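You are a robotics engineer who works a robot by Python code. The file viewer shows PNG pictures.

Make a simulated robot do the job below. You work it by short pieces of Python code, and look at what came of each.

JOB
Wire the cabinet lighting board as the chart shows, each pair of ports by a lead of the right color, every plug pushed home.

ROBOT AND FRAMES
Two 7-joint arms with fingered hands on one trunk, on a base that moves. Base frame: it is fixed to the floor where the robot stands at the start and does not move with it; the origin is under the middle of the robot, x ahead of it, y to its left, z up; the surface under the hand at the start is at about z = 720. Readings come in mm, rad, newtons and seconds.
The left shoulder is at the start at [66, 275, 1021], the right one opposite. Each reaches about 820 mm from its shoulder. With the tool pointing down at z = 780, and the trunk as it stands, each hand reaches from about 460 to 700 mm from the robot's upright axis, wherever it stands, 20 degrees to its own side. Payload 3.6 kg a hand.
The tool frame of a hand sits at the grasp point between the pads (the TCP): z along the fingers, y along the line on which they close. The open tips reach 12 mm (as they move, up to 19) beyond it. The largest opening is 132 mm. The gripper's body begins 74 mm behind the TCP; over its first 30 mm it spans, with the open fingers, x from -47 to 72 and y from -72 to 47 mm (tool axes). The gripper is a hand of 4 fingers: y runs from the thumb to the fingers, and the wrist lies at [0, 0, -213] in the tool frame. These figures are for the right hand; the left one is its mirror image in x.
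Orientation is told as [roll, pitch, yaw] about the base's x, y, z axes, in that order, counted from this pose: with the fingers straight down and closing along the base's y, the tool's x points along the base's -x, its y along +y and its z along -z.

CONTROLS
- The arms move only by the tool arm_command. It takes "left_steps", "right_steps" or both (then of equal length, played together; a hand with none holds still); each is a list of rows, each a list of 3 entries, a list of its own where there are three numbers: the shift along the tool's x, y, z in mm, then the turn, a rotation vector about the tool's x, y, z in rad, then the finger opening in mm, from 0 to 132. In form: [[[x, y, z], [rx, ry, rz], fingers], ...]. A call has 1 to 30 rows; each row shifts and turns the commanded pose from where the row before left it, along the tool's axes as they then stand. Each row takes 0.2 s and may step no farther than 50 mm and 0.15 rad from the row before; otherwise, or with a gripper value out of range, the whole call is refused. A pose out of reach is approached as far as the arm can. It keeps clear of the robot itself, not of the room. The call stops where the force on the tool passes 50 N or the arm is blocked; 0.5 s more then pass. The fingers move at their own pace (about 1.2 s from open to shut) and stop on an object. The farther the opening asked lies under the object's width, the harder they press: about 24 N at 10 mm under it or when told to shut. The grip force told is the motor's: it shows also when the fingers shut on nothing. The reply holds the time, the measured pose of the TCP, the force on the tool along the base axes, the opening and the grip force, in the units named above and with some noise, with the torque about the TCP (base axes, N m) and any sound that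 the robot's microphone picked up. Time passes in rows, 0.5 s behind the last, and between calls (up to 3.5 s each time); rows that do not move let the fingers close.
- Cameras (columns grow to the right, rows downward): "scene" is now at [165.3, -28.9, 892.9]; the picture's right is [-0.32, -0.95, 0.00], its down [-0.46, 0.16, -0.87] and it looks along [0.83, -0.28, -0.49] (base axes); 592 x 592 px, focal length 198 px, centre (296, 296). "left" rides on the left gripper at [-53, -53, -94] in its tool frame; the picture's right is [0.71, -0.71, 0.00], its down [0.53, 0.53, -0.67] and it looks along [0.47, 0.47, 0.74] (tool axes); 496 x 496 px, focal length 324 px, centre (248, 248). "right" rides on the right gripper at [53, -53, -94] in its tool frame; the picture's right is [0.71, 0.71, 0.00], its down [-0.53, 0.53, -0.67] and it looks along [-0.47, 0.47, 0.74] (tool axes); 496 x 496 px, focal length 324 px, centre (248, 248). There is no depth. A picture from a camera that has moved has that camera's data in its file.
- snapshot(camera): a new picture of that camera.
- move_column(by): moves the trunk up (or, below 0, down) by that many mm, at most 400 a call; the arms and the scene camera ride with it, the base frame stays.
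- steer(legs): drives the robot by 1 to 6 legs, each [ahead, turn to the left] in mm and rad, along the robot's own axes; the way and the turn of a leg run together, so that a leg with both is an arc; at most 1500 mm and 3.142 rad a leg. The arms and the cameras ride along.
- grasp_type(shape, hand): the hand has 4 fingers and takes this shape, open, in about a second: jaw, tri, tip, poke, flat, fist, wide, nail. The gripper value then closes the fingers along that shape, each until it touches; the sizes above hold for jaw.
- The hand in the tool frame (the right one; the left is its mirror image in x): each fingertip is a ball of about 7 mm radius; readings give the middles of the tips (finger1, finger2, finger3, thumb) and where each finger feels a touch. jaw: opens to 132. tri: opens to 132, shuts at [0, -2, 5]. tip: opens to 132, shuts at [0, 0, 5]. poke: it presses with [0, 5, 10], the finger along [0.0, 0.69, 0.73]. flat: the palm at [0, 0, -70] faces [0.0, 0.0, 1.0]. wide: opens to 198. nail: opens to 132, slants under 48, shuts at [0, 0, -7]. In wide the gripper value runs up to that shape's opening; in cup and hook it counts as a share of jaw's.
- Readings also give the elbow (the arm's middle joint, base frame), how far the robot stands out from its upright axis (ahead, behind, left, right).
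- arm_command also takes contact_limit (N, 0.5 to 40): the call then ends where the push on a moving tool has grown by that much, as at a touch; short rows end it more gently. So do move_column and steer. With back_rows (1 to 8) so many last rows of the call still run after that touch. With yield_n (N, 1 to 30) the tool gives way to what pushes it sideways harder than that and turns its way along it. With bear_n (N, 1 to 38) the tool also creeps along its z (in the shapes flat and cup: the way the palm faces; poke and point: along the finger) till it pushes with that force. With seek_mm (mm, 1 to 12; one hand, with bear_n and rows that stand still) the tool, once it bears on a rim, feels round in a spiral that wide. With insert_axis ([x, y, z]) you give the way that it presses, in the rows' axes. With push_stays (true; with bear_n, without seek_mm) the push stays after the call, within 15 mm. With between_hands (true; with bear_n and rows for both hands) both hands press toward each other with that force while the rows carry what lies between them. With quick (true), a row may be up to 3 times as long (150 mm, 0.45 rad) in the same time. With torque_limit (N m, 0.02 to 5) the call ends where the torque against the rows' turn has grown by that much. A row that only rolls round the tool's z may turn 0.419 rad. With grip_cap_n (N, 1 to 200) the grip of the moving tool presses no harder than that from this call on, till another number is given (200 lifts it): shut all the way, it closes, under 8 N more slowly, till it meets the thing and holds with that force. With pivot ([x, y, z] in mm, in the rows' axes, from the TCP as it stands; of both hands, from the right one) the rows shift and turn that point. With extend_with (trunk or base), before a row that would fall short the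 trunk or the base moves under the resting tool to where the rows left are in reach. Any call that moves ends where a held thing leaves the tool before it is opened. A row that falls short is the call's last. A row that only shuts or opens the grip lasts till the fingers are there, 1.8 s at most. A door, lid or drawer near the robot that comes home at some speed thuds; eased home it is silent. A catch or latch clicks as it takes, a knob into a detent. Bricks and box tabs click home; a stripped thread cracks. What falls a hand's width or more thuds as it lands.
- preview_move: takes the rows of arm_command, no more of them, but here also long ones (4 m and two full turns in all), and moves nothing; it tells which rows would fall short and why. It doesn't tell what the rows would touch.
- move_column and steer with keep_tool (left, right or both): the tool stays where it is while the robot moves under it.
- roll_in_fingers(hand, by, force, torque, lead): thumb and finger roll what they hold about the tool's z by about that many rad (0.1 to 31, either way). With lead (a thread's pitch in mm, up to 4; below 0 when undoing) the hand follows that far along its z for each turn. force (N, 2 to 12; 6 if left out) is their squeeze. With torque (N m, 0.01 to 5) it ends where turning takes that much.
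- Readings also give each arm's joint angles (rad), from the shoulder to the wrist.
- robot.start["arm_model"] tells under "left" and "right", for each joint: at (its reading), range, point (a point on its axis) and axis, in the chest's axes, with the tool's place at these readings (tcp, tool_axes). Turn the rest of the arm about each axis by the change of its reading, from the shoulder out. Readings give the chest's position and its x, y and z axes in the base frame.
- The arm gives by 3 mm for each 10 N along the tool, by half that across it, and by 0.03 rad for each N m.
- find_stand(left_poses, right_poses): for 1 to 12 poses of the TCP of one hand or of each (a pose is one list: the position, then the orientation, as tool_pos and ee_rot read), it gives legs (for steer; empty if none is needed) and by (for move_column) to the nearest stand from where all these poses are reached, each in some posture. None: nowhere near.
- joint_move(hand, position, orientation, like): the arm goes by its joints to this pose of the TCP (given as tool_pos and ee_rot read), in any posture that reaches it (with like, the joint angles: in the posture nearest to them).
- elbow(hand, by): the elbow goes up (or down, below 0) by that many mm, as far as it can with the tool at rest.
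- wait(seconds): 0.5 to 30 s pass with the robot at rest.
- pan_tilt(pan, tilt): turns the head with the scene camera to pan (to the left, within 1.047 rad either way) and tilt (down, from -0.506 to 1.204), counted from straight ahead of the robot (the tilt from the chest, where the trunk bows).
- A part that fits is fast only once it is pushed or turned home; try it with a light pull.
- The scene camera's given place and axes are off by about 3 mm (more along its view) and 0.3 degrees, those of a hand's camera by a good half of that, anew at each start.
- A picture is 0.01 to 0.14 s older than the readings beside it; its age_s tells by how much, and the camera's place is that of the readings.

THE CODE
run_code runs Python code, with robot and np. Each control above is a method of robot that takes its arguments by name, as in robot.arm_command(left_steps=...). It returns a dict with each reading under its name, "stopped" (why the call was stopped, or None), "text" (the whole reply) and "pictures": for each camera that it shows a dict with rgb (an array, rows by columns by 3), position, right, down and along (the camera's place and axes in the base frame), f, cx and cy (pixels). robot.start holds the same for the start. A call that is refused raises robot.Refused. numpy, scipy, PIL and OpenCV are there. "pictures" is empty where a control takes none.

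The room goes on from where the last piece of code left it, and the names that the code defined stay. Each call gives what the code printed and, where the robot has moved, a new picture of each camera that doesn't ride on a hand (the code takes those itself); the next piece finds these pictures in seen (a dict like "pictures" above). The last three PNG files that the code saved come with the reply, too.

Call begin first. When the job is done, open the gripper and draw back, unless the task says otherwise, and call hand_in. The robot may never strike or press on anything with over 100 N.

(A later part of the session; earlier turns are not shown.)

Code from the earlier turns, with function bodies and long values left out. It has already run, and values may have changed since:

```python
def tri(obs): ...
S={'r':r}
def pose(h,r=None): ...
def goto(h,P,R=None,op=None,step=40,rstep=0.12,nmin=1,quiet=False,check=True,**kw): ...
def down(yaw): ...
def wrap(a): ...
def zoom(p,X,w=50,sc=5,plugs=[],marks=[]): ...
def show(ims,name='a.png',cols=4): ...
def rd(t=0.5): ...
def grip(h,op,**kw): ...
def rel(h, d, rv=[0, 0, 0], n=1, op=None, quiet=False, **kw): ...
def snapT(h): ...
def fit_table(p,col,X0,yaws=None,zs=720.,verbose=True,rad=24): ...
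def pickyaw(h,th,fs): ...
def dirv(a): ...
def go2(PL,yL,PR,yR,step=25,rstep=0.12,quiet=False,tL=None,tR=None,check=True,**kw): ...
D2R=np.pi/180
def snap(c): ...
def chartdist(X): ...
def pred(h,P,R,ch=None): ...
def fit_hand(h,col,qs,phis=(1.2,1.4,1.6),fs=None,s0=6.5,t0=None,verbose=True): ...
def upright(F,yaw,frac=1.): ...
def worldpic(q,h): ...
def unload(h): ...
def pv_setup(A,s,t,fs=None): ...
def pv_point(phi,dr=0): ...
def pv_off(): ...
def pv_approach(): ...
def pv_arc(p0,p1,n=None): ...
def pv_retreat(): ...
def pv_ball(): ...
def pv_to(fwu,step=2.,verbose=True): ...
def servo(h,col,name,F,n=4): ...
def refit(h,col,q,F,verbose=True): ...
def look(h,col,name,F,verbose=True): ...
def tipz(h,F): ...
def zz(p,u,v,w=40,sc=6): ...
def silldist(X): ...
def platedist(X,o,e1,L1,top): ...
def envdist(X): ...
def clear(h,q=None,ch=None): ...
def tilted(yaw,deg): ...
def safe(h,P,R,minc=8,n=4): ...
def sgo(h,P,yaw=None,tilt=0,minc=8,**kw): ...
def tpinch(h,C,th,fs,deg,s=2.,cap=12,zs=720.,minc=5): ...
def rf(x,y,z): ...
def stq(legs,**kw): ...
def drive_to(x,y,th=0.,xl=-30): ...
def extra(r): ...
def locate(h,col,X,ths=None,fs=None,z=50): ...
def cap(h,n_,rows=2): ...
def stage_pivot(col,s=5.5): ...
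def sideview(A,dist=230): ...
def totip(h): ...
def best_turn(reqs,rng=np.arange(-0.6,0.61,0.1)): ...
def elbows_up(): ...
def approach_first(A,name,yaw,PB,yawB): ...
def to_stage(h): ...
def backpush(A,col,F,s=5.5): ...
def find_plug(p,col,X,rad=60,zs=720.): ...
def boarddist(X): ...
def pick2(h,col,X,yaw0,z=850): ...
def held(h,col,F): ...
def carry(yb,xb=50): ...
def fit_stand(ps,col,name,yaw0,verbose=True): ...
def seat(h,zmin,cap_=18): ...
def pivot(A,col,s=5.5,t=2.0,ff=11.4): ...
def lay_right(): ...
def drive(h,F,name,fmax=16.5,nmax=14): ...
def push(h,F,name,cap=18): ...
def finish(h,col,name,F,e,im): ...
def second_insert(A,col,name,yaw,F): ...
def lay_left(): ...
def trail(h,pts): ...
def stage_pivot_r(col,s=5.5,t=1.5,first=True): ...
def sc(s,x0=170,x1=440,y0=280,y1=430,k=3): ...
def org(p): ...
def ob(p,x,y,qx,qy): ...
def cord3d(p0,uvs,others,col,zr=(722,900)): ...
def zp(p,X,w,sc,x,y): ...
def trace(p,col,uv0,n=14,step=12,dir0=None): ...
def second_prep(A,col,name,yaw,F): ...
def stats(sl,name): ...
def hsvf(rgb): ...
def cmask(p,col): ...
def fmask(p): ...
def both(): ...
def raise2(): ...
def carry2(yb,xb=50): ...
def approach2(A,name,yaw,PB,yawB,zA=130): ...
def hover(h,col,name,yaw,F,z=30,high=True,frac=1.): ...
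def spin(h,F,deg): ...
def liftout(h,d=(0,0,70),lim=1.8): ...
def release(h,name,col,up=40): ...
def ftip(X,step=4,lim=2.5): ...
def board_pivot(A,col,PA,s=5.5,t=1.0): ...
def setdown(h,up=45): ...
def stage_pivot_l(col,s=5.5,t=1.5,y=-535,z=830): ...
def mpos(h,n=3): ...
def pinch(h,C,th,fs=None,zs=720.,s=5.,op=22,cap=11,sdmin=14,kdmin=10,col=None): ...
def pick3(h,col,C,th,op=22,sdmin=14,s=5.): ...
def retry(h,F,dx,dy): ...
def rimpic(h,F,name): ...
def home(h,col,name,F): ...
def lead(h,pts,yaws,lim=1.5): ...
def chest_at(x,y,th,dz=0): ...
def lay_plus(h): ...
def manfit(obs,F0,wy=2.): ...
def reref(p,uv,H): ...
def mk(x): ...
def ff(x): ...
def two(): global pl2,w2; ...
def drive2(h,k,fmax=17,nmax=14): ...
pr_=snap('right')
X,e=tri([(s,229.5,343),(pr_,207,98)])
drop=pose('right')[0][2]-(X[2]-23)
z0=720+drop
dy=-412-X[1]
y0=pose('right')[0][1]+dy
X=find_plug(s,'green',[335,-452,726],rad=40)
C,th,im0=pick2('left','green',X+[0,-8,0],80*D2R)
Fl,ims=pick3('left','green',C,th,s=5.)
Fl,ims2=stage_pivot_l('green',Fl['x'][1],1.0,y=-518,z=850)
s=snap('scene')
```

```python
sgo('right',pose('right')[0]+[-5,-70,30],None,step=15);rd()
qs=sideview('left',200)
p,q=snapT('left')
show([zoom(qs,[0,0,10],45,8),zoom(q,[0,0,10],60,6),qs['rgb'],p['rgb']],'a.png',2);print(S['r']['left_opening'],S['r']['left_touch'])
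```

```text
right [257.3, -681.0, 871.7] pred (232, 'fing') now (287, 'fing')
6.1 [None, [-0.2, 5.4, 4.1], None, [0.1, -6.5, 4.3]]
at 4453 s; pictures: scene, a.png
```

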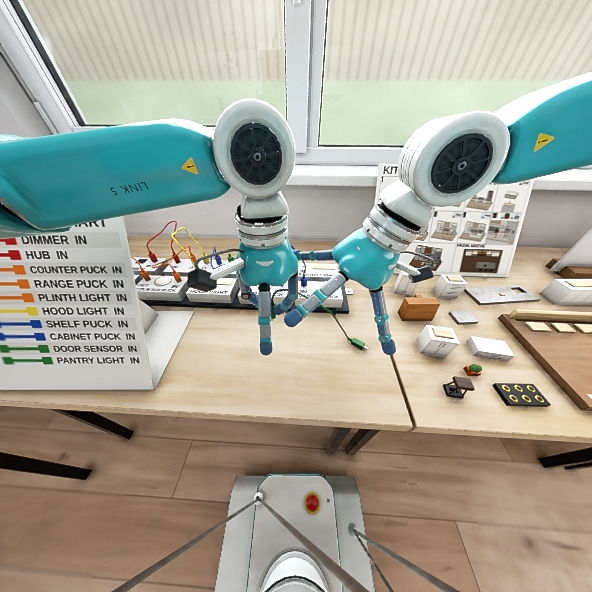

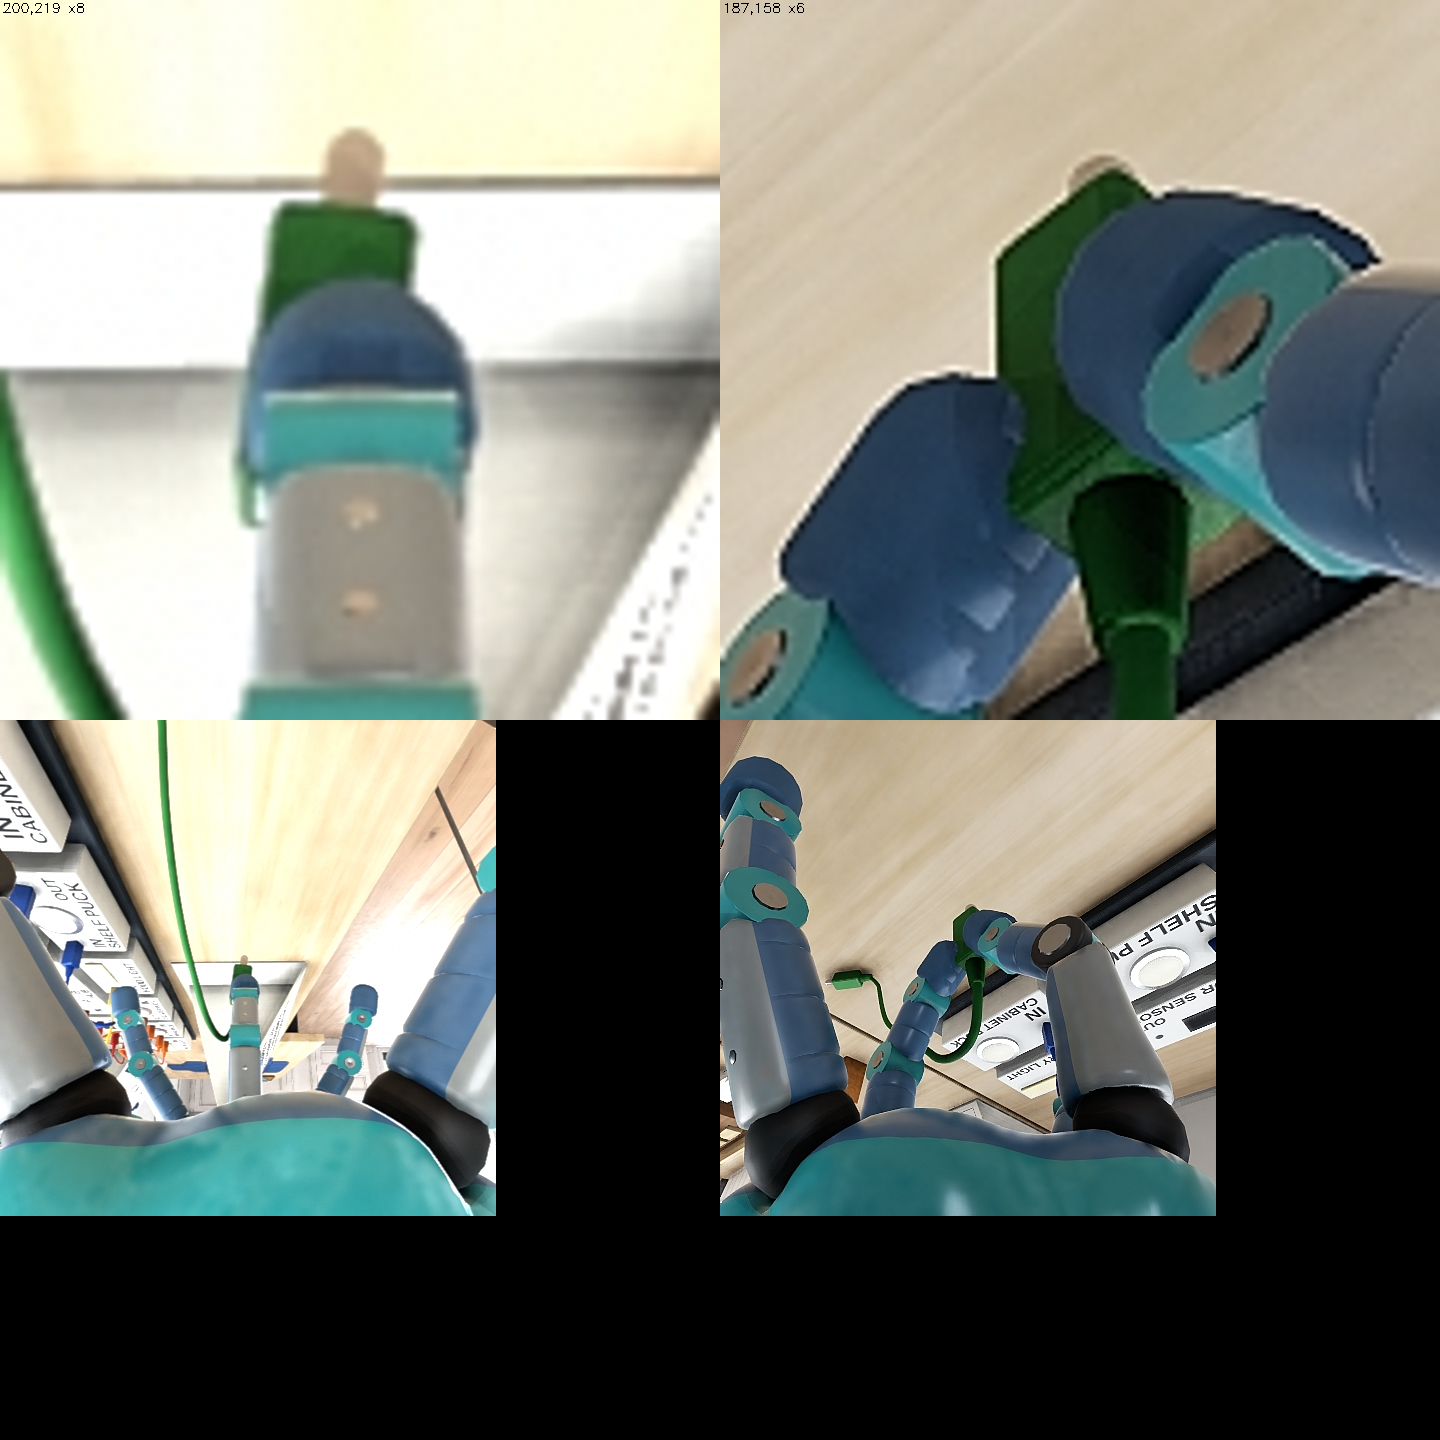

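```python
F3=manfit([(qs,20.25,244.25,238.75),(q,20.25,250.3,188.8),(q,-22.5,257.3,265.2),(q,-12.5,255.3,244.7)],Fl)
F4=refit('left','green',q,F3)
imf=[zoom(qs,[0,0,10],45,5,[(F3['C'],F3['R'])]),zoom(q,[0,0,10],56,4,[(F3['C'],F3['R'])])]
Fl=F3;Fl['score']=F4['score']
P,R=pose('right');goto('right',P+[0,-60,40],R,quiet=True,step=15)
sgo('right',[300,-750,930],60*D2R,step=20)
totip('right')
sgo('left',[360,-535,820],150*D2R,step=10)
sgo('left',[355,-548,790],135*D2R,step=10);rd()
s=snap('scene');X=find_plug(s,'green',[365,-710,726],rad=50);print(X)
CR,thR,im0=pick2('right','green',X,55*D2R)
print(np.linalg.norm((CR-pose('left')[0])[:2]),S['r']['left_opening'])
show(imf+[im0,sc(snap('scene'),200,450,230,430,2)])
```

```text
phi 82.5 [ 5.9 -0.4 -3.5] skew -3.3 tip [-0.  -1.6 33.1] res [ 1.  -1.   0.3  0.7 -0.2  0.2  0.  -0.1 -0.8 -0.2 -1.1]
left refit phi 82.0 s 6.3 t -3.6 skew -4.2 score 79 (was 69) tip [-0.3 -2.2 33.5]
right [300.1, -748.8, 931.1] pred (260, 'fing') now (314, 'fing')
left [361.5, -535.7, 818.4] pred (93, 'fore') now (94, 'fore')
left [354.9, -547.9, 793.1] pred (94, 'fore') now (95, 'fore')
[ 376.078 -687.21   726.   ]
right [367.1, -686.6, 849.6] pred (280, 'fing') now (279, 'fing')
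found [ 379.735 -689.237  726.   ]
green at 379.2 -690.0 dir -126.3 score 107/168
143.88770585308345 6.1
at 4466 s; pictures: scene, a.png
```

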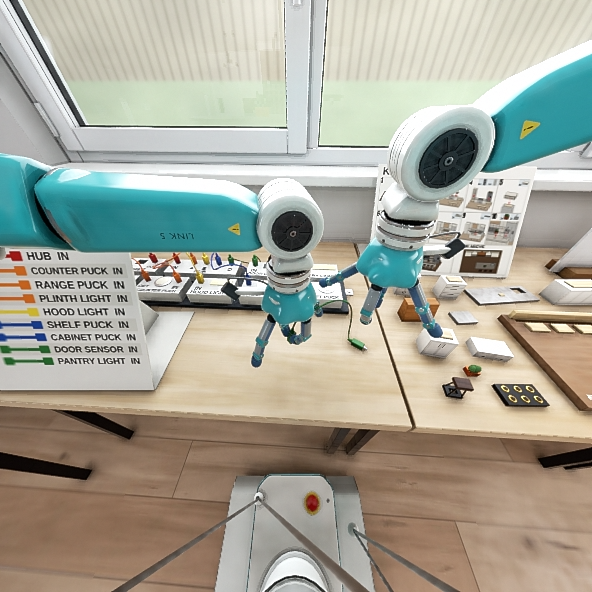

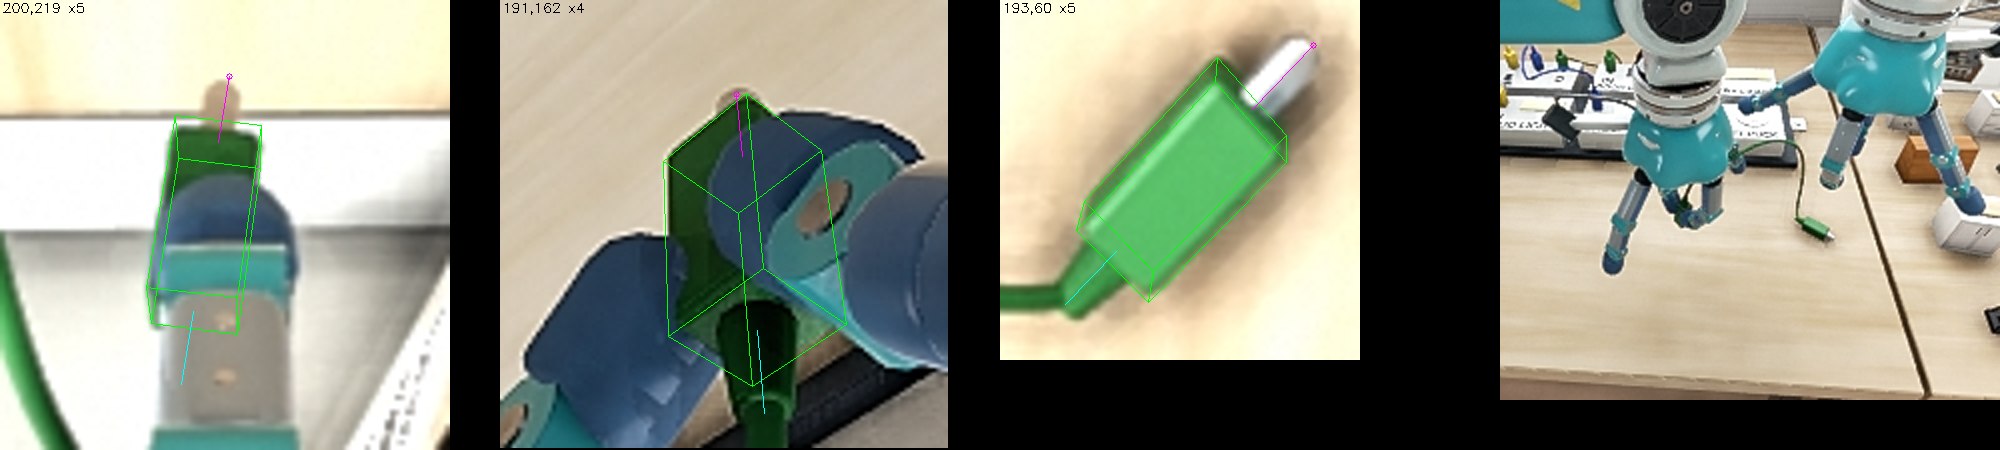

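```python
sgo('left',[335,-495,790],135*D2R,step=8);rd()
p=snap('right');X1=find_plug(p,'green',CR,rad=40);CR,thR=fit_table(p,'green',X1)
print(np.linalg.norm((CR-pose('left')[0])[:2]),S['r']['left_opening'])
show([p['rgb'],snap('left')['rgb'],sc(snap('scene'),200,450,230,430,3)])
```

```text
left [334.1, -493.4, 788.8] pred (83, 'cam') now (82, 'cam')
green at 379.4 -690.1 dir -126.1 score 107/169
201.49665704930274 6.1
at 4468 s; pictures: scene
```

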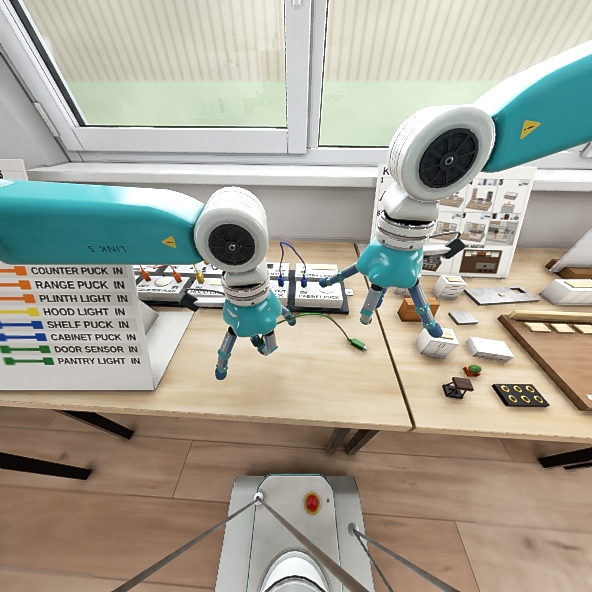

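```python
s=snap('scene');pl=snap('left');p=snap('right')
t1=trace(s,'green',(347,335),n=9,step=7,dir0=-2.0)
Lg=cord3d(s,t1,[p,pl],'green',zr=(720,830))
show([p['rgb'],pl['rgb'],sc(s,230,400,280,380,5)])
```

```text
(347, 335) [ 395.4 -668.8  730.5] -1.2
at 4468 s; pictures: none, as the robot has not moved
```

```python
show([p['rgb'],pl['rgb'],sc(s,230,400,280,380,3)])
```

```text
at 4468 s; pictures: a.png
```

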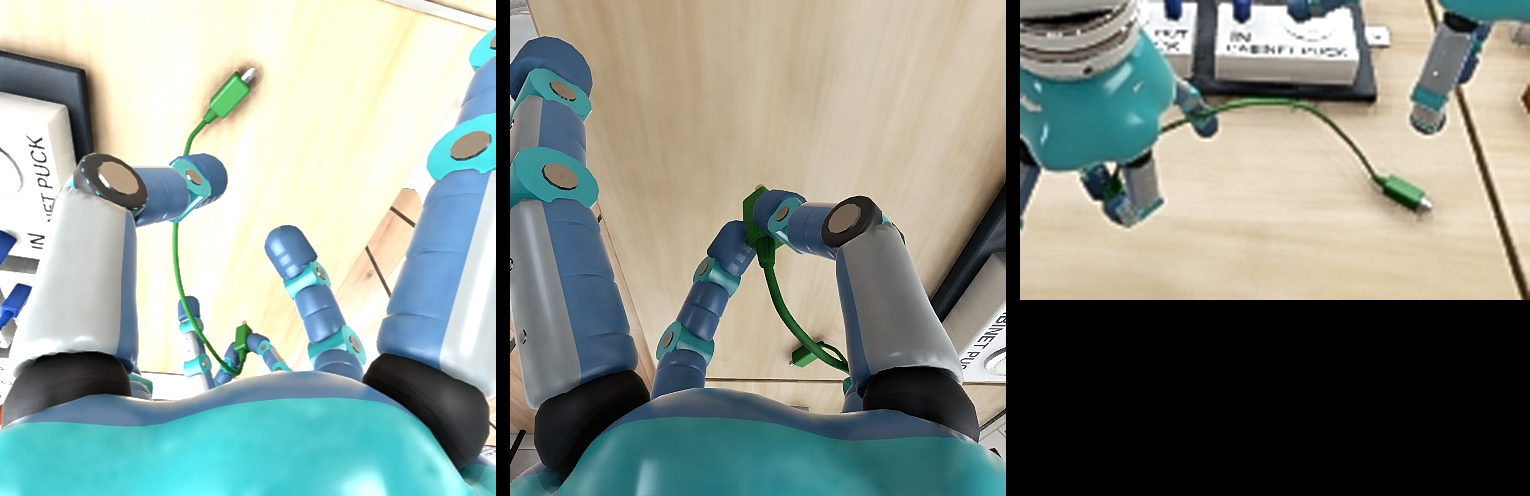

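```python
sgo('left',[338,-508,790],135*D2R,step=8);rd()
Fr,ims=pick3('right','green',CR,thR,s=5.3)
go2([352,-530,830],135*D2R,[365,-690,840],45*D2R,quiet=True,step=10);both();rd()
p,q=snapT('left');pr_=snap('right')
show(ims+[zoom(q,[0,0,10],55,4,[(Fl['C'],Fl['R'])]),p['rgb'],pr_['rgb'],sc(snap('scene'),200,450,230,430,2)],'a.png',3);print(S['r']['left_opening'],S['r']['right_opening'])
```

```text
left [338.5, -508.8, 790.3] pred (85, 'cam') now (90, 'fore')
right [383.4, -684.0, 850.0] pred (265, 'fing') now (266, 'fing')
right [383.3, -684.1, 774.7] pred (240, 'fing') now (242, 'fing')
green at 378.5 -689.4 dir -125.5 score 119/145
right pos [382.2, -684.5, 732.7] rot [0.003, 0.003, 0.95] F [0.0, 0.0, 3.0] op 22.3 gf 0.1 elb [300.8, -914.9, 1106.3] stop stopped in row 4 (right hand): the force on the tool changed by as much as was asked; the commanded pose now lies on the row's line, as far along as the tool got
down [382.2, -684.5, 732.7] target [ 381.6 -685.1] [None, [-0.9, 16.5, 12.1], None, [-0.8, -18.8, 11.6]]
right pos [381.1, -684.6, 736.1] rot [0.004, 0.001, 0.95] F [-1.6, -0.7, 9.0] op 0.0 gf 2.2 elb [300.4, -913.1, 1110.2] stop None
  tips [[96.5, -0.6, -9.4], [-0.2, 4.2, 7.8], [-92.9, 0.6, -7.0], [0.8, -5.4, 7.8]] [None, [-0.1, 3.9, 13.7], None, None]
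Traceback (most recent call last):
  File "code344", line 2, in <module>
    Fr,ims=pick3('right','green',CR,thR,s=5.3)
           ~~~~~^^^^^^^^^^^^^^^^^^^^^^^^^^^^^^
  File "code251", line 43, in pick3
    pinch(h,C,th,op=op,sdmin=sdmin,s=s,col=col)
    ~~~~~^^^^^^^^^^^^^^^^^^^^^^^^^^^^^^^^^^^^^^
  File "code251", line 22, in pinch
    assert r[h+'_opening']>3,'empty'
           ^^^^^^^^^^^^^^^^^
AssertionError: empty
at 4482 s; pictures: scene, b.png
```

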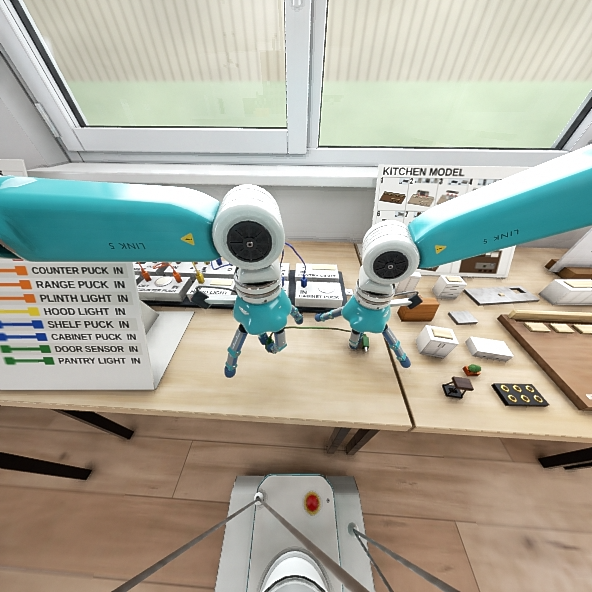

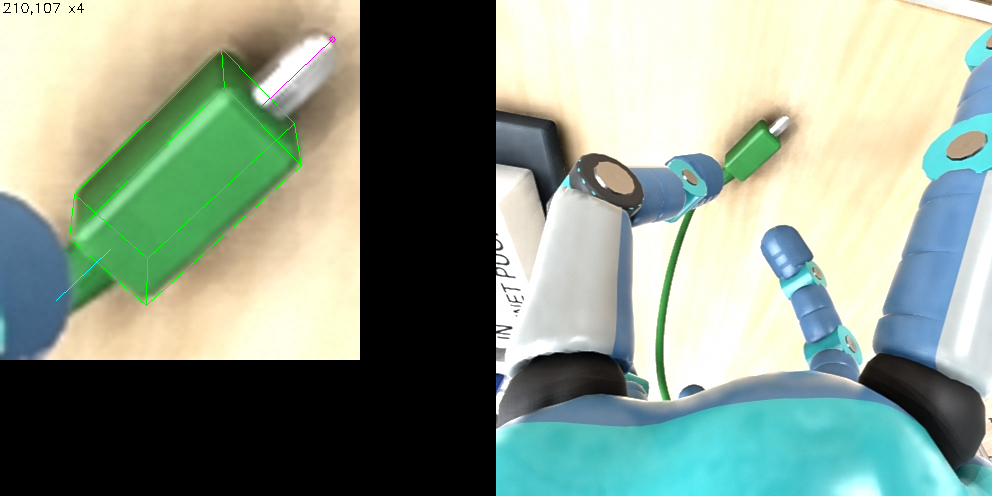

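```python
p0=snap('right')
rel('right',[0,0,4],quiet=True);grip('right',26,n=3);rel('right',[0,0,40],n=5,quiet=True);rd()
p=snap('right');X1=find_plug(p,'green',CR,rad=50);CR,thR=fit_table(p,'green',X1)
show([p0['rgb'],p['rgb'],snap('left')['rgb'],sc(snap('scene'),230,400,280,380,2)]);print(S['r']['left_opening'])
```

```text
right pos [381.3, -684.8, 736.5] rot [0.003, 0.003, 0.95] F [-0.9, 0.4, 0.1] op 26.5 gf 0.1 elb [300.4, -913.1, 1110.2] stop None
  tips [[95.9, 0.1, -8.5], [-0.1, 20.0, 4.5], [-90.8, 0.0, -3.8], [-0.3, -20.1, 4.9]] None
green at 384.3 -708.6 dir 172.6 score 164/302
6.1
at 4486 s; pictures: scene, a.png
```

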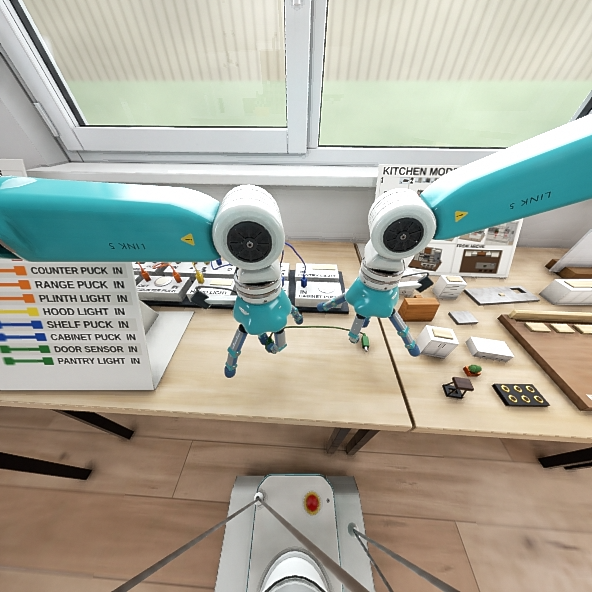

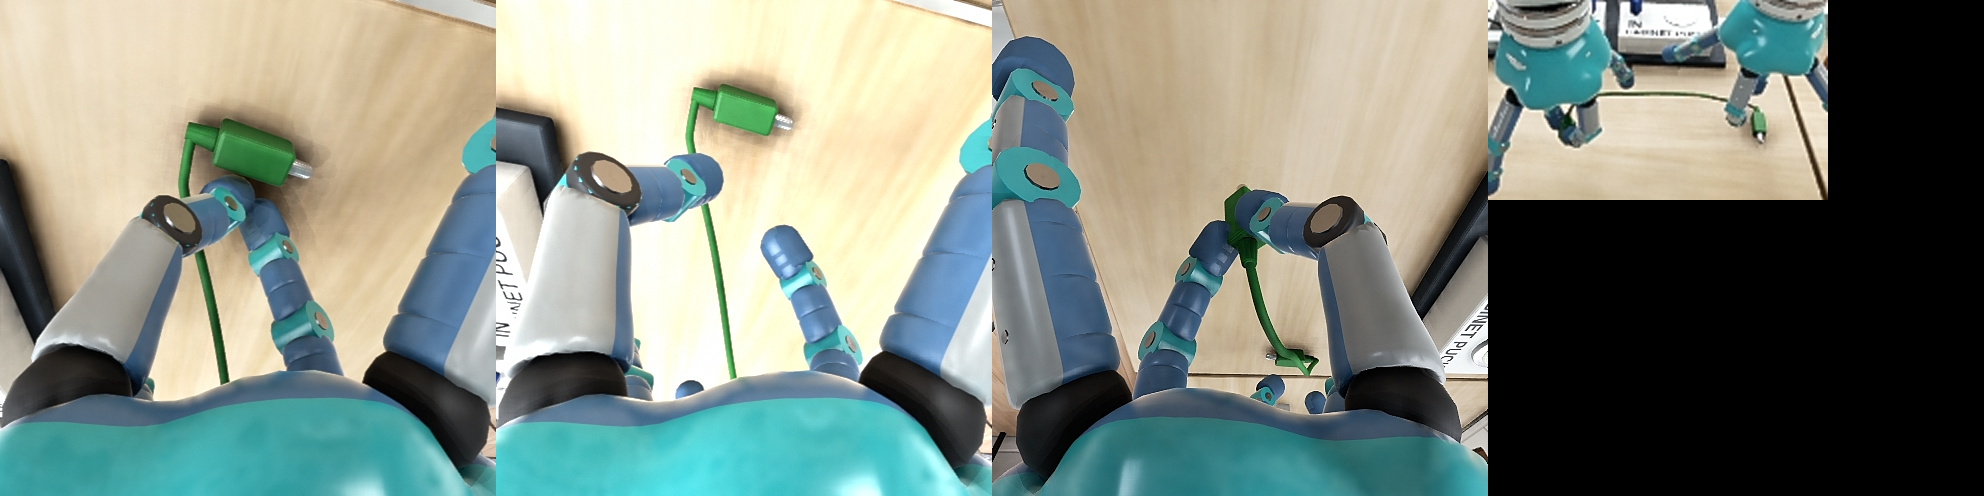

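```python
sgo('right',[375,-690,850],55*D2R,step=15)
sgo('left',[335,-462,785],135*D2R,step=6);rd()
p=snap('right');X1=find_plug(p,'green',[385,-680,726],rad=60);CR,thR=fit_table(p,'green',X1)
print(np.linalg.norm((CR-pose('left')[0])[:2]),S['r']['left_opening'])
show([p['rgb'],snap('left')['rgb'],sc(snap('scene'),230,400,280,380,3)])
```

```text
right [373.9, -690.5, 849.7] pred (246, 'fing') now (273, 'fing')
left [334.6, -460.9, 786.4] pred (51, 'cam') now (52, 'cam')
green at 378.2 -687.5 dir -124.7 score 100/146
230.26823204353917 6.1
at 4490 s; pictures: scene, a.png
```

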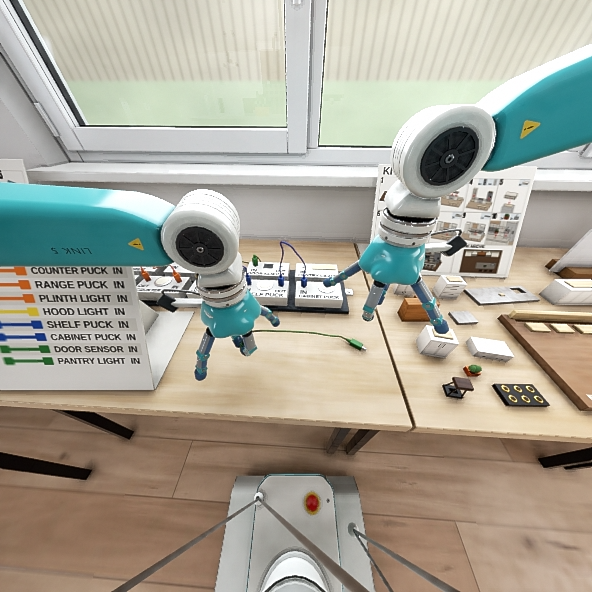

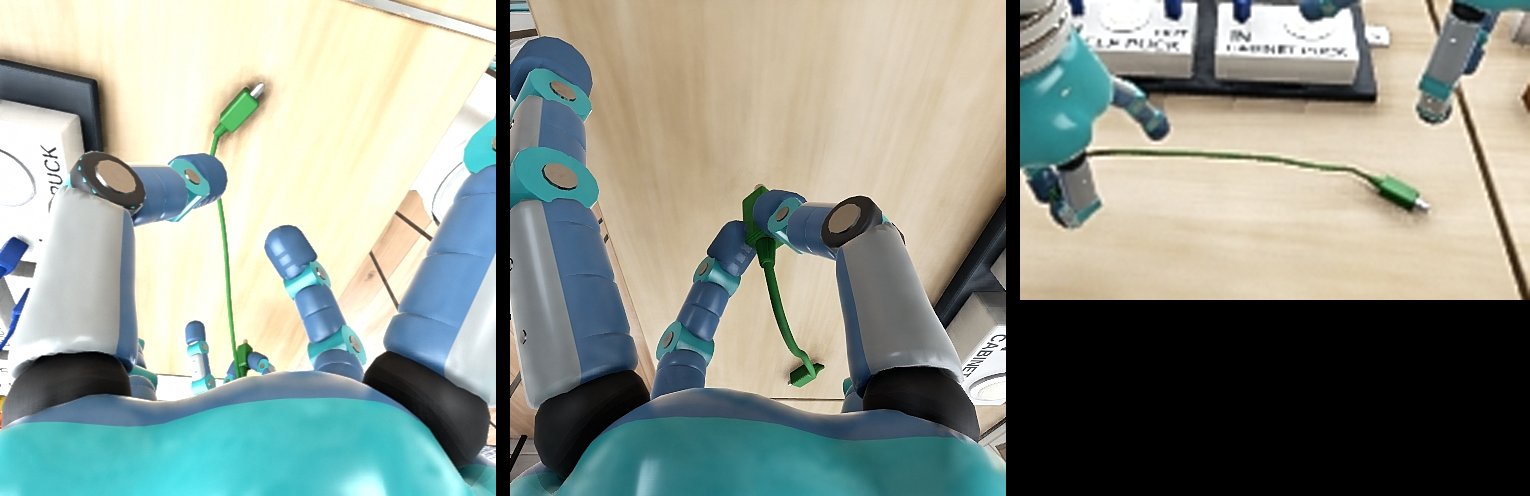

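```python
sgo('left',[335,-466,785],135*D2R,step=6);rd()
Fr,ims=pick3('right','green',CR,thR,s=5.3)
go2([352,-528,830],135*D2R,[365,-690,840],45*D2R,quiet=True,step=10);both();rd()
p,q=snapT('left');pr_=snap('right')
show(ims+[zoom(q,[0,0,10],55,4,[(Fl['C'],Fl['R'])]),p['rgb'],pr_['rgb'],sc(snap('scene'),200,450,230,430,2)],'a.png',3);print(S['r']['left_opening'],S['r']['right_opening'])
```

```text
left [335.0, -467.2, 783.3] pred (53, 'cam') now (55, 'cam')
right [383.0, -682.6, 851.2] pred (265, 'fing') now (267, 'fing')
right [380.3, -682.9, 771.8] pred (241, 'fing') now (243, 'fing')
green at 379.2 -685.9 dir -124.4 score 109/173
right pos [382.0, -680.8, 733.5] rot [-0.001, -0.002, 0.969] F [-0.3, 1.0, 1.8] op 22.0 gf 0.1 elb [299.4, -909.4, 1104.2] stop stopped in row 4 (right hand): the force on the tool changed by as much as was asked; the commanded pose now lies on the row's line, as far along as the tool got
down [382.0, -680.8, 733.5] target [ 382.2 -681.5] [None, [-0.3, 16.1, 12.4], None, [-0.2, -18.8, 13.1]]
right pos [382.2, -680.6, 733.5] rot [-0.002, 0.0, 0.969] F [-0.2, 0.8, 1.6] op 7.7 gf 2.7 elb [299.4, -909.4, 1104.2] stop None
  tips [[89.5, 0.4, -3.7], [0.4, 11.6, 5.9], [-91.8, -0.1, -4.3], [0.1, -10.4, 5.8]] [None, [0.1, 8.6, 5.5], None, [0.1, -8.9, 8.6]]
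right phi 4.5 s 7.2 w -0.1 t -0.9 roll -1.0 skew 1.0 score 108/231 mid [0.2 0.6 5.8] axis [0.997 0.018 0.078] tip [30.5  1.   7.3]
 tip z 727.8 Fz 2.0
 tip z 727.4 Fz 7.2
right pos [381.3, -680.4, 732.3] rot [-0.001, -0.002, 0.969] F [-0.7, -0.1, 5.4] op 8.8 gf 11.0 elb [299.4, -909.4, 1104.2] stop None
  tips [[82.5, 0.0, 1.0], [-0.1, 10.7, 4.7], [-79.1, 0.0, 2.4], [0.6, -10.7, 4.9]] [None, [0.2, 8.0, 6.9], None, [0.3, -7.4, 5.9]]
right phi 13.9 s 8.0 w 0.2 t 0.3 roll -4.8 skew 1.6 score 119/235 mid [0.2 0.  4.8] axis [0.97  0.029 0.24 ] tip [30.2  1.1 12.5]
6.1 8.6
at 4509 s; pictures: scene, b.png, a.png
```

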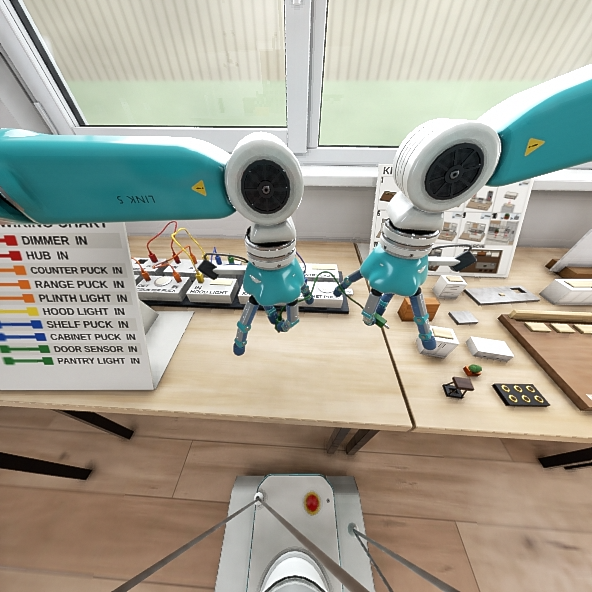

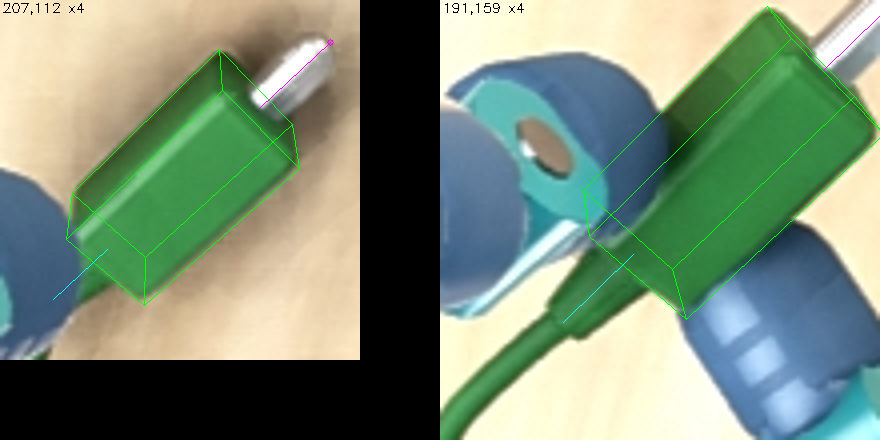

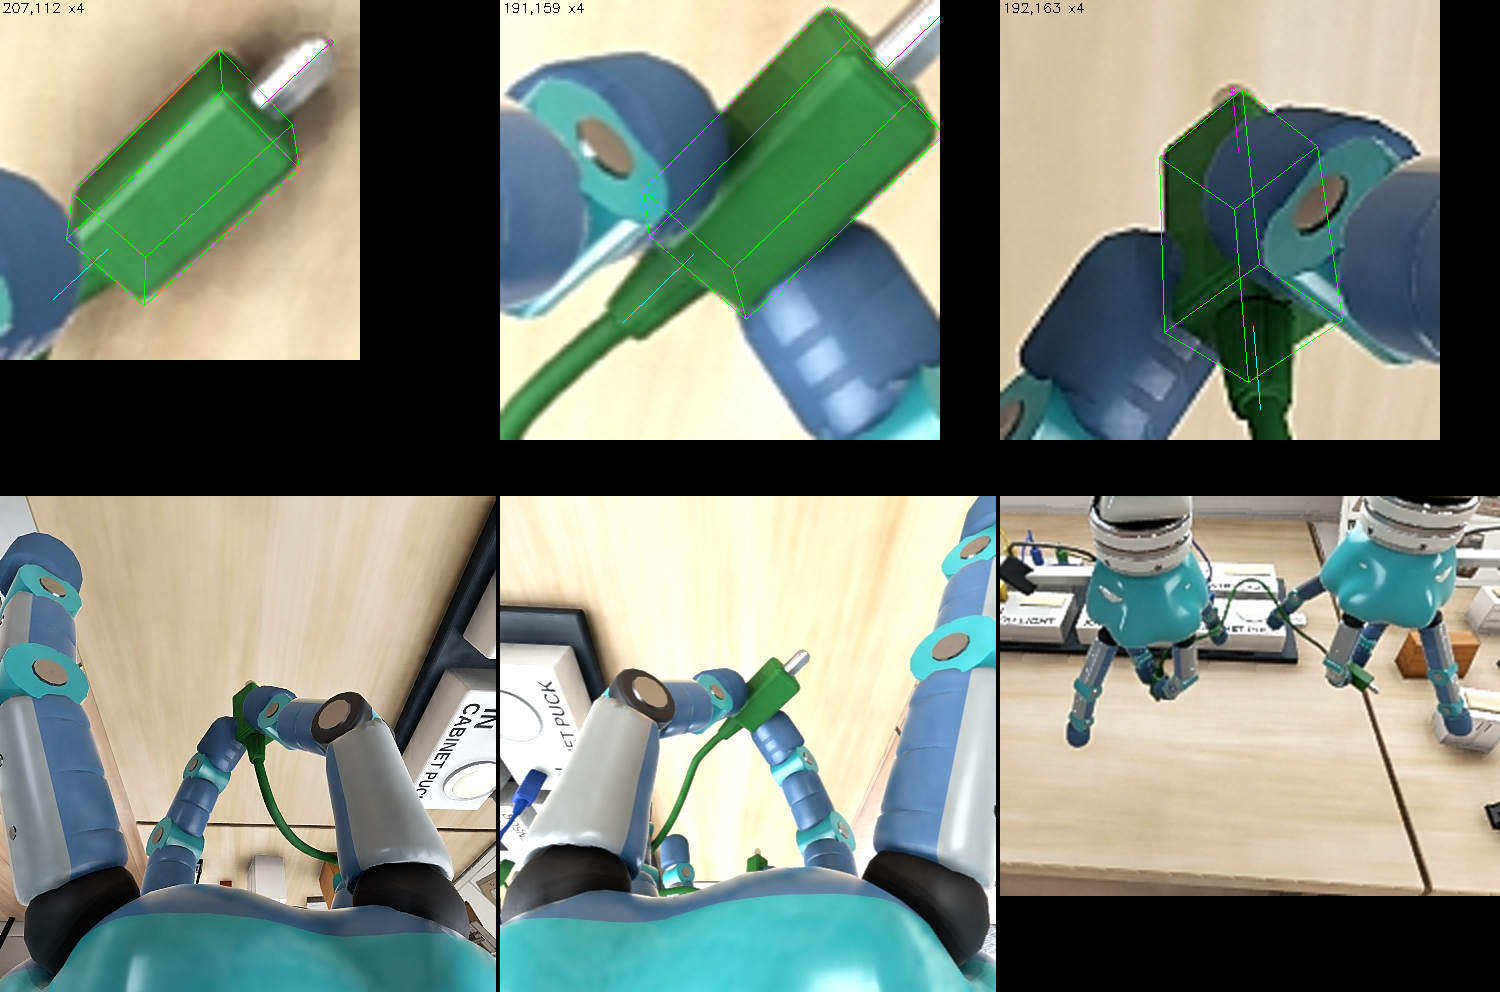

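```python
go2([335,-468,790],135*D2R,[381,-678,770],55*D2R,quiet=True,step=8);both()
setdown('right',up=42)
p=snap('right');X1=find_plug(p,'green',[379,-686,726],rad=50);CR,thR=fit_table(p,'green',X1)
show([p['rgb']])
assert abs(wrap(thR+2.1))<0.7
Fr,ims=pick3('right','green',CR,thR,s=3.8)
print(S['r']['left_opening'],S['r']['right_opening'])
```

```text
green at 380.9 -678.3 dir -103.1 score 144/225
right [382.9, -678.7, 827.6] pred (245, 'fing') now (260, 'fing')
right [379.2, -672.6, 774.4] pred (236, 'cam') now (240, 'cam')
green at 380.6 -679.5 dir -102.9 score 114/140
right pos [381.4, -676.8, 733.2] rot [-0.006, -0.002, 1.348] F [1.1, -0.1, 0.5] op 23.0 gf 0.2 elb [303.8, -904.9, 1110.6] stop stopped in row 4 (right hand): the force on the tool changed by as much as was asked; the commanded pose now lies on the row's line, as far along as the tool got
down [381.4, -676.8, 733.2] target [ 381.4 -675.8] None
right pos [380.6, -677.4, 734.1] rot [-0.006, -0.002, 1.348] F [1.5, -0.3, 1.0] op 6.2 gf 2.5 elb [304.4, -906.6, 1108.2] stop None
  tips [[88.9, -0.7, -3.3], [0.5, 12.7, 5.6], [-91.7, -0.9, -5.2], [0.1, -10.9, 5.6]] [None, [0.1, 6.6, 7.0], None, [1.1, -6.5, 7.5]]
right phi 7.6 s -0.6 w 0.2 t 1.9 roll -0.5 skew -1.8 score 89/205 mid [0.3 0.9 5.6] axis [ 0.991 -0.031  0.133] tip [22.3  0.5 10.4]
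right pos [381.2, -676.0, 732.1] rot [-0.006, -0.002, 1.348] F [1.2, 0.0, 1.2] op 23.9 gf 0.0 elb [303.6, -904.1, 1107.5] stop None
  tips [[95.2, -0.4, -10.1], [-0.2, 17.8, 5.2], [-91.7, -0.9, -5.2], [0.6, -17.4, 5.0]] None
right pos [382.0, -669.4, 733.0] rot [0.003, -0.003, 1.348] F [1.4, 0.6, 0.1] op 22.5 gf 2.1 elb [303.1, -900.1, 1107.1] stop stopped in row 4 (right hand): the force on the tool changed by as much as was asked; the commanded pose now lies on the row's line, as far along as the tool got
down [382.0, -669.4, 733.0] target [ 381.2 -671.6] [None, None, None, [0.6, -15.6, 11.8]]
right pos [381.9, -668.3, 732.4] rot [0.003, -0.003, 1.348] F [0.7, 0.0, 3.3] op 10.1 gf 2.7 elb [303.1, -900.1, 1107.1] stop None
  tips [[90.2, -0.2, -4.5], [-0.3, 11.9, 4.8], [-89.9, 0.3, -3.9], [-0.5, -12.3, 4.8]] [None, [0.2, 7.2, 7.2], None, [1.1, -9.9, 9.1]]
right phi 8.3 s -2.5 w 1.0 t 2.1 roll -1.0 skew -4.5 score 79/196 mid [-0.4 -0.2  4.8] axis [ 0.987 -0.079  0.143] tip [19.6 -0.8  9.8]
right pos [381.9, -670.1, 732.0] rot [0.003, -0.003, 1.348] F [0.5, 0.0, 0.3] op 23.7 gf 2.7 elb [305.7, -898.9, 1103.9] stop None
  tips [[92.1, -0.1, -5.2], [0.0, 15.0, 3.4], [-91.0, 0.2, -4.2], [-0.2, -15.9, 4.3]] None
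right pos [384.5, -662.4, 733.4] rot [-0.006, 0.004, 1.346] F [-0.2, -0.9, 2.1] op 22.6 gf 0.1 elb [305.5, -891.9, 1104.8] stop stopped in row 4 (right hand): the force on the tool changed by as much as was asked; the commanded pose now lies on the row's line, as far along as the tool got
down [384.5, -662.4, 733.4] target [ 383.5 -663.1] [None, [-1.1, 15.9, 14.0], None, [-3.0, -18.6, 12.9]]
right pos [384.0, -664.3, 733.3] rot [-0.007, 0.007, 1.346] F [-0.2, -0.5, 2.3] op 7.6 gf 2.0 elb [305.5, -891.9, 1104.8] stop None
  tips [[88.9, 0.2, -4.3], [-0.1, 12.0, 6.9], [-90.8, -1.0, -4.8], [0.2, -10.7, 5.2]] [None, [-1.2, 8.7, 8.2], None, [-0.1, -7.9, 7.7]]
right phi 35.8 s 1.7 w -0.4 t 7.0 roll 5.9 skew -2.6 score 21/155 mid [0.  0.7 6.1] axis [ 0.81  -0.046  0.585] tip [16.  -1.6 26.1]
 tip z 727.4 Fz 2.9
right pos [383.5, -664.2, 732.9] rot [-0.006, 0.005, 1.35] F [-0.7, 0.3, 1.7] op 7.5 gf 11.2 elb [305.5, -891.9, 1104.8] stop None
  tips [[81.0, -0.5, 1.2], [-0.4, 12.2, 5.2], [-80.6, -0.1, 1.1], [0.1, -9.9, 4.6]] [None, [-0.9, 8.1, 5.9], None, [0.9, -5.7, 5.6]]
right phi 11.3 s -7.8 w 0.5 t 2.0 roll -7.3 skew -3.9 score 56/136 mid [-0.2  1.1  4.9] axis [ 0.978 -0.067  0.195] tip [14.4  0.9  9.7]
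6.1 7.5
at 4550 s; pictures: scene, a.png, b.png
```

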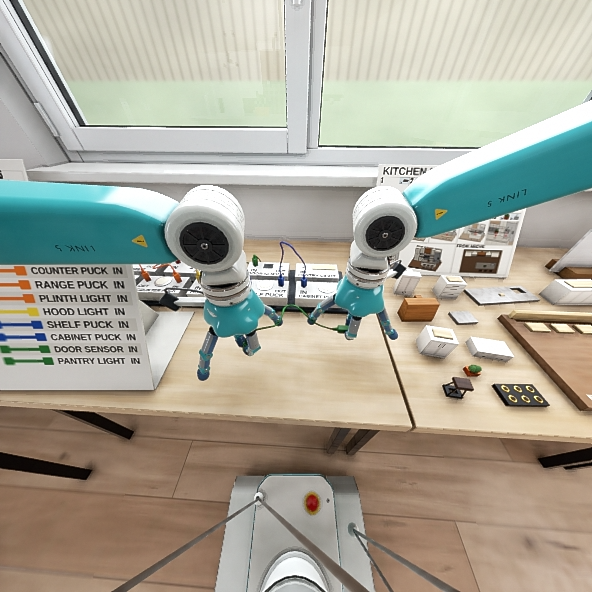

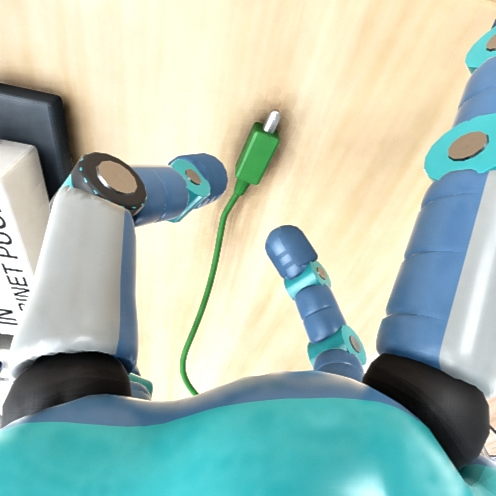

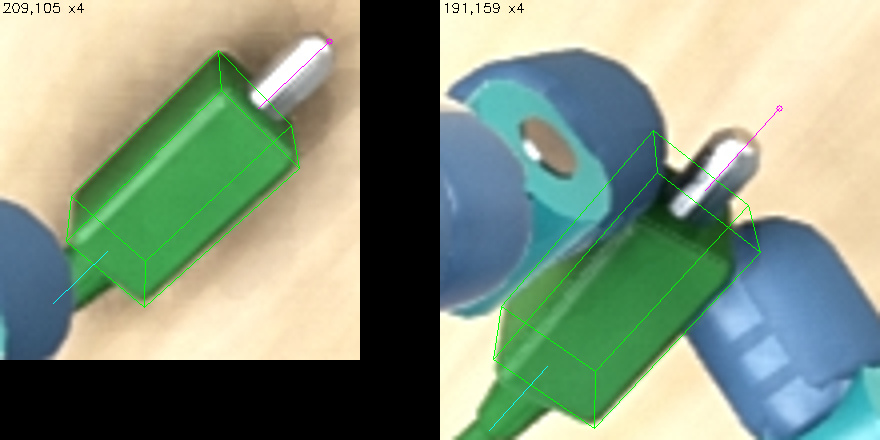

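```python
go2([322,-470,778],135*D2R,[381,-702,750],50*D2R,quiet=True,step=6);r=rd();print(r['left_opening'],r['right_opening'],r['right_mean force'])
setdown('right',up=42)
p=snap('right');X1=find_plug(p,'green',[385,-693,726],rad=50);CR,thR=fit_table(p,'green',X1)
show([p['rgb'],snap('left')['rgb'],sc(snap('scene'),230,400,280,380,3)])
```

```text
6.1 7.5 [-0.03, 0.38, 0.25]
green at 388.3 -677.8 dir -99.6 score 96/187
at 4558 s; pictures: scene, a.png
```

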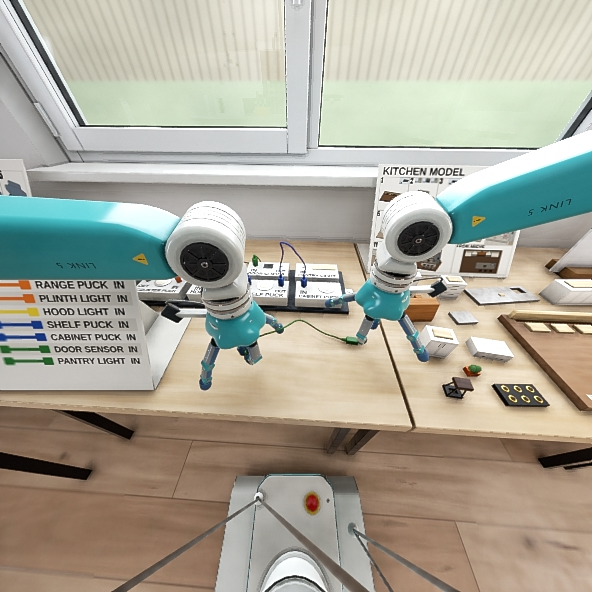

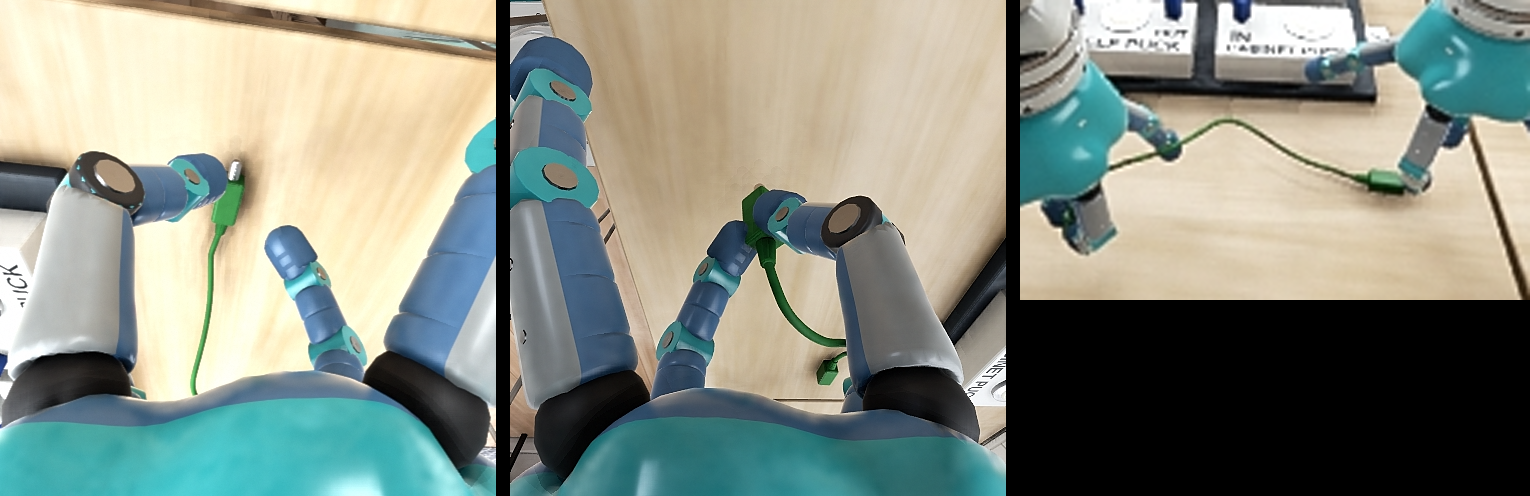

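```python
th2=thR-18*D2R
sgo('right',CR-5*dirv(thR)+[0,0,46],pickyaw('right',th2,1),step=8);rd()
p=snap('right');CR,thR=fit_table(p,'green',CR,[thR]);th2=thR-18*D2R
Cp=CR-4.6*dirv(thR)+4.6*dirv(th2)
pinch('right',Cp,th2,op=25,s=4.6,col='green')
rel('right',[0,0,30],n=5,quiet=True);rd()
p1,q=snapT('right');Fr=fit_hand('right','green',q,phis=(-0.3,0,0.2),t0=-1,s0=4.6)
show([p['rgb'],p1['rgb'],zoom(q,[0,0,5],55,4,[(Fr['C'],Fr['R'])])]);print(S['r']['left_opening'],S['r']['right_opening'])
```

```text
right [388.9, -675.6, 771.1] pred (237, 'fing') now (237, 'fing')
green at 387.5 -681.2 dir -99.2 score 142/237
down [388.3, -676.8, 732.2] target [ 388.2 -676.7] [None, None, None, [-1.0, -19.5, 13.3]]
right pos [388.9, -675.9, 733.7] rot [0.003, 0.003, 1.098] F [0.9, -0.3, 2.2] op 7.6 gf 2.4 elb [297.4, -906.1, 1099.7] stop None
  tips [[93.0, 0.0, -6.4], [-0.1, 11.9, 6.2], [-89.7, 0.1, -3.5], [-0.2, -10.2, 5.4]] [None, [-1.5, 9.0, 6.1], None, [-0.2, -7.8, 8.6]]
right phi 17.3 s 3.8 w 0.1 t 0.1 roll 1.3 skew -4.2 score 83/214 mid [-0.2  0.9  5.8] axis [ 0.952 -0.073  0.297] tip [25.3 -1.  13.8]
 tip z 727.8 Fz 2.6
 tip z 727.8 Fz 4.6
right pos [388.3, -676.8, 732.3] rot [0.004, 0.005, 1.1] F [1.0, -1.0, 4.7] op 9.5 gf 10.6 elb [298.8, -904.6, 1100.8] stop None
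  tips [[87.2, 0.2, -2.0], [0.2, 11.0, 5.1], [-85.9, 0.3, -1.5], [0.0, -10.6, 5.3]] [None, [-1.5, 8.5, 6.8], None, [-0.4, -7.5, 6.2]]
right phi 5.4 s 3.3 w 1.5 t -0.1 roll -3.9 skew 1.4 score 89/216 mid [0.3 0.  4.1] axis [0.995 0.025 0.095] tip [26.5  2.1  6.4]
6.1 8.9
at 4574 s; pictures: scene, a.png
```

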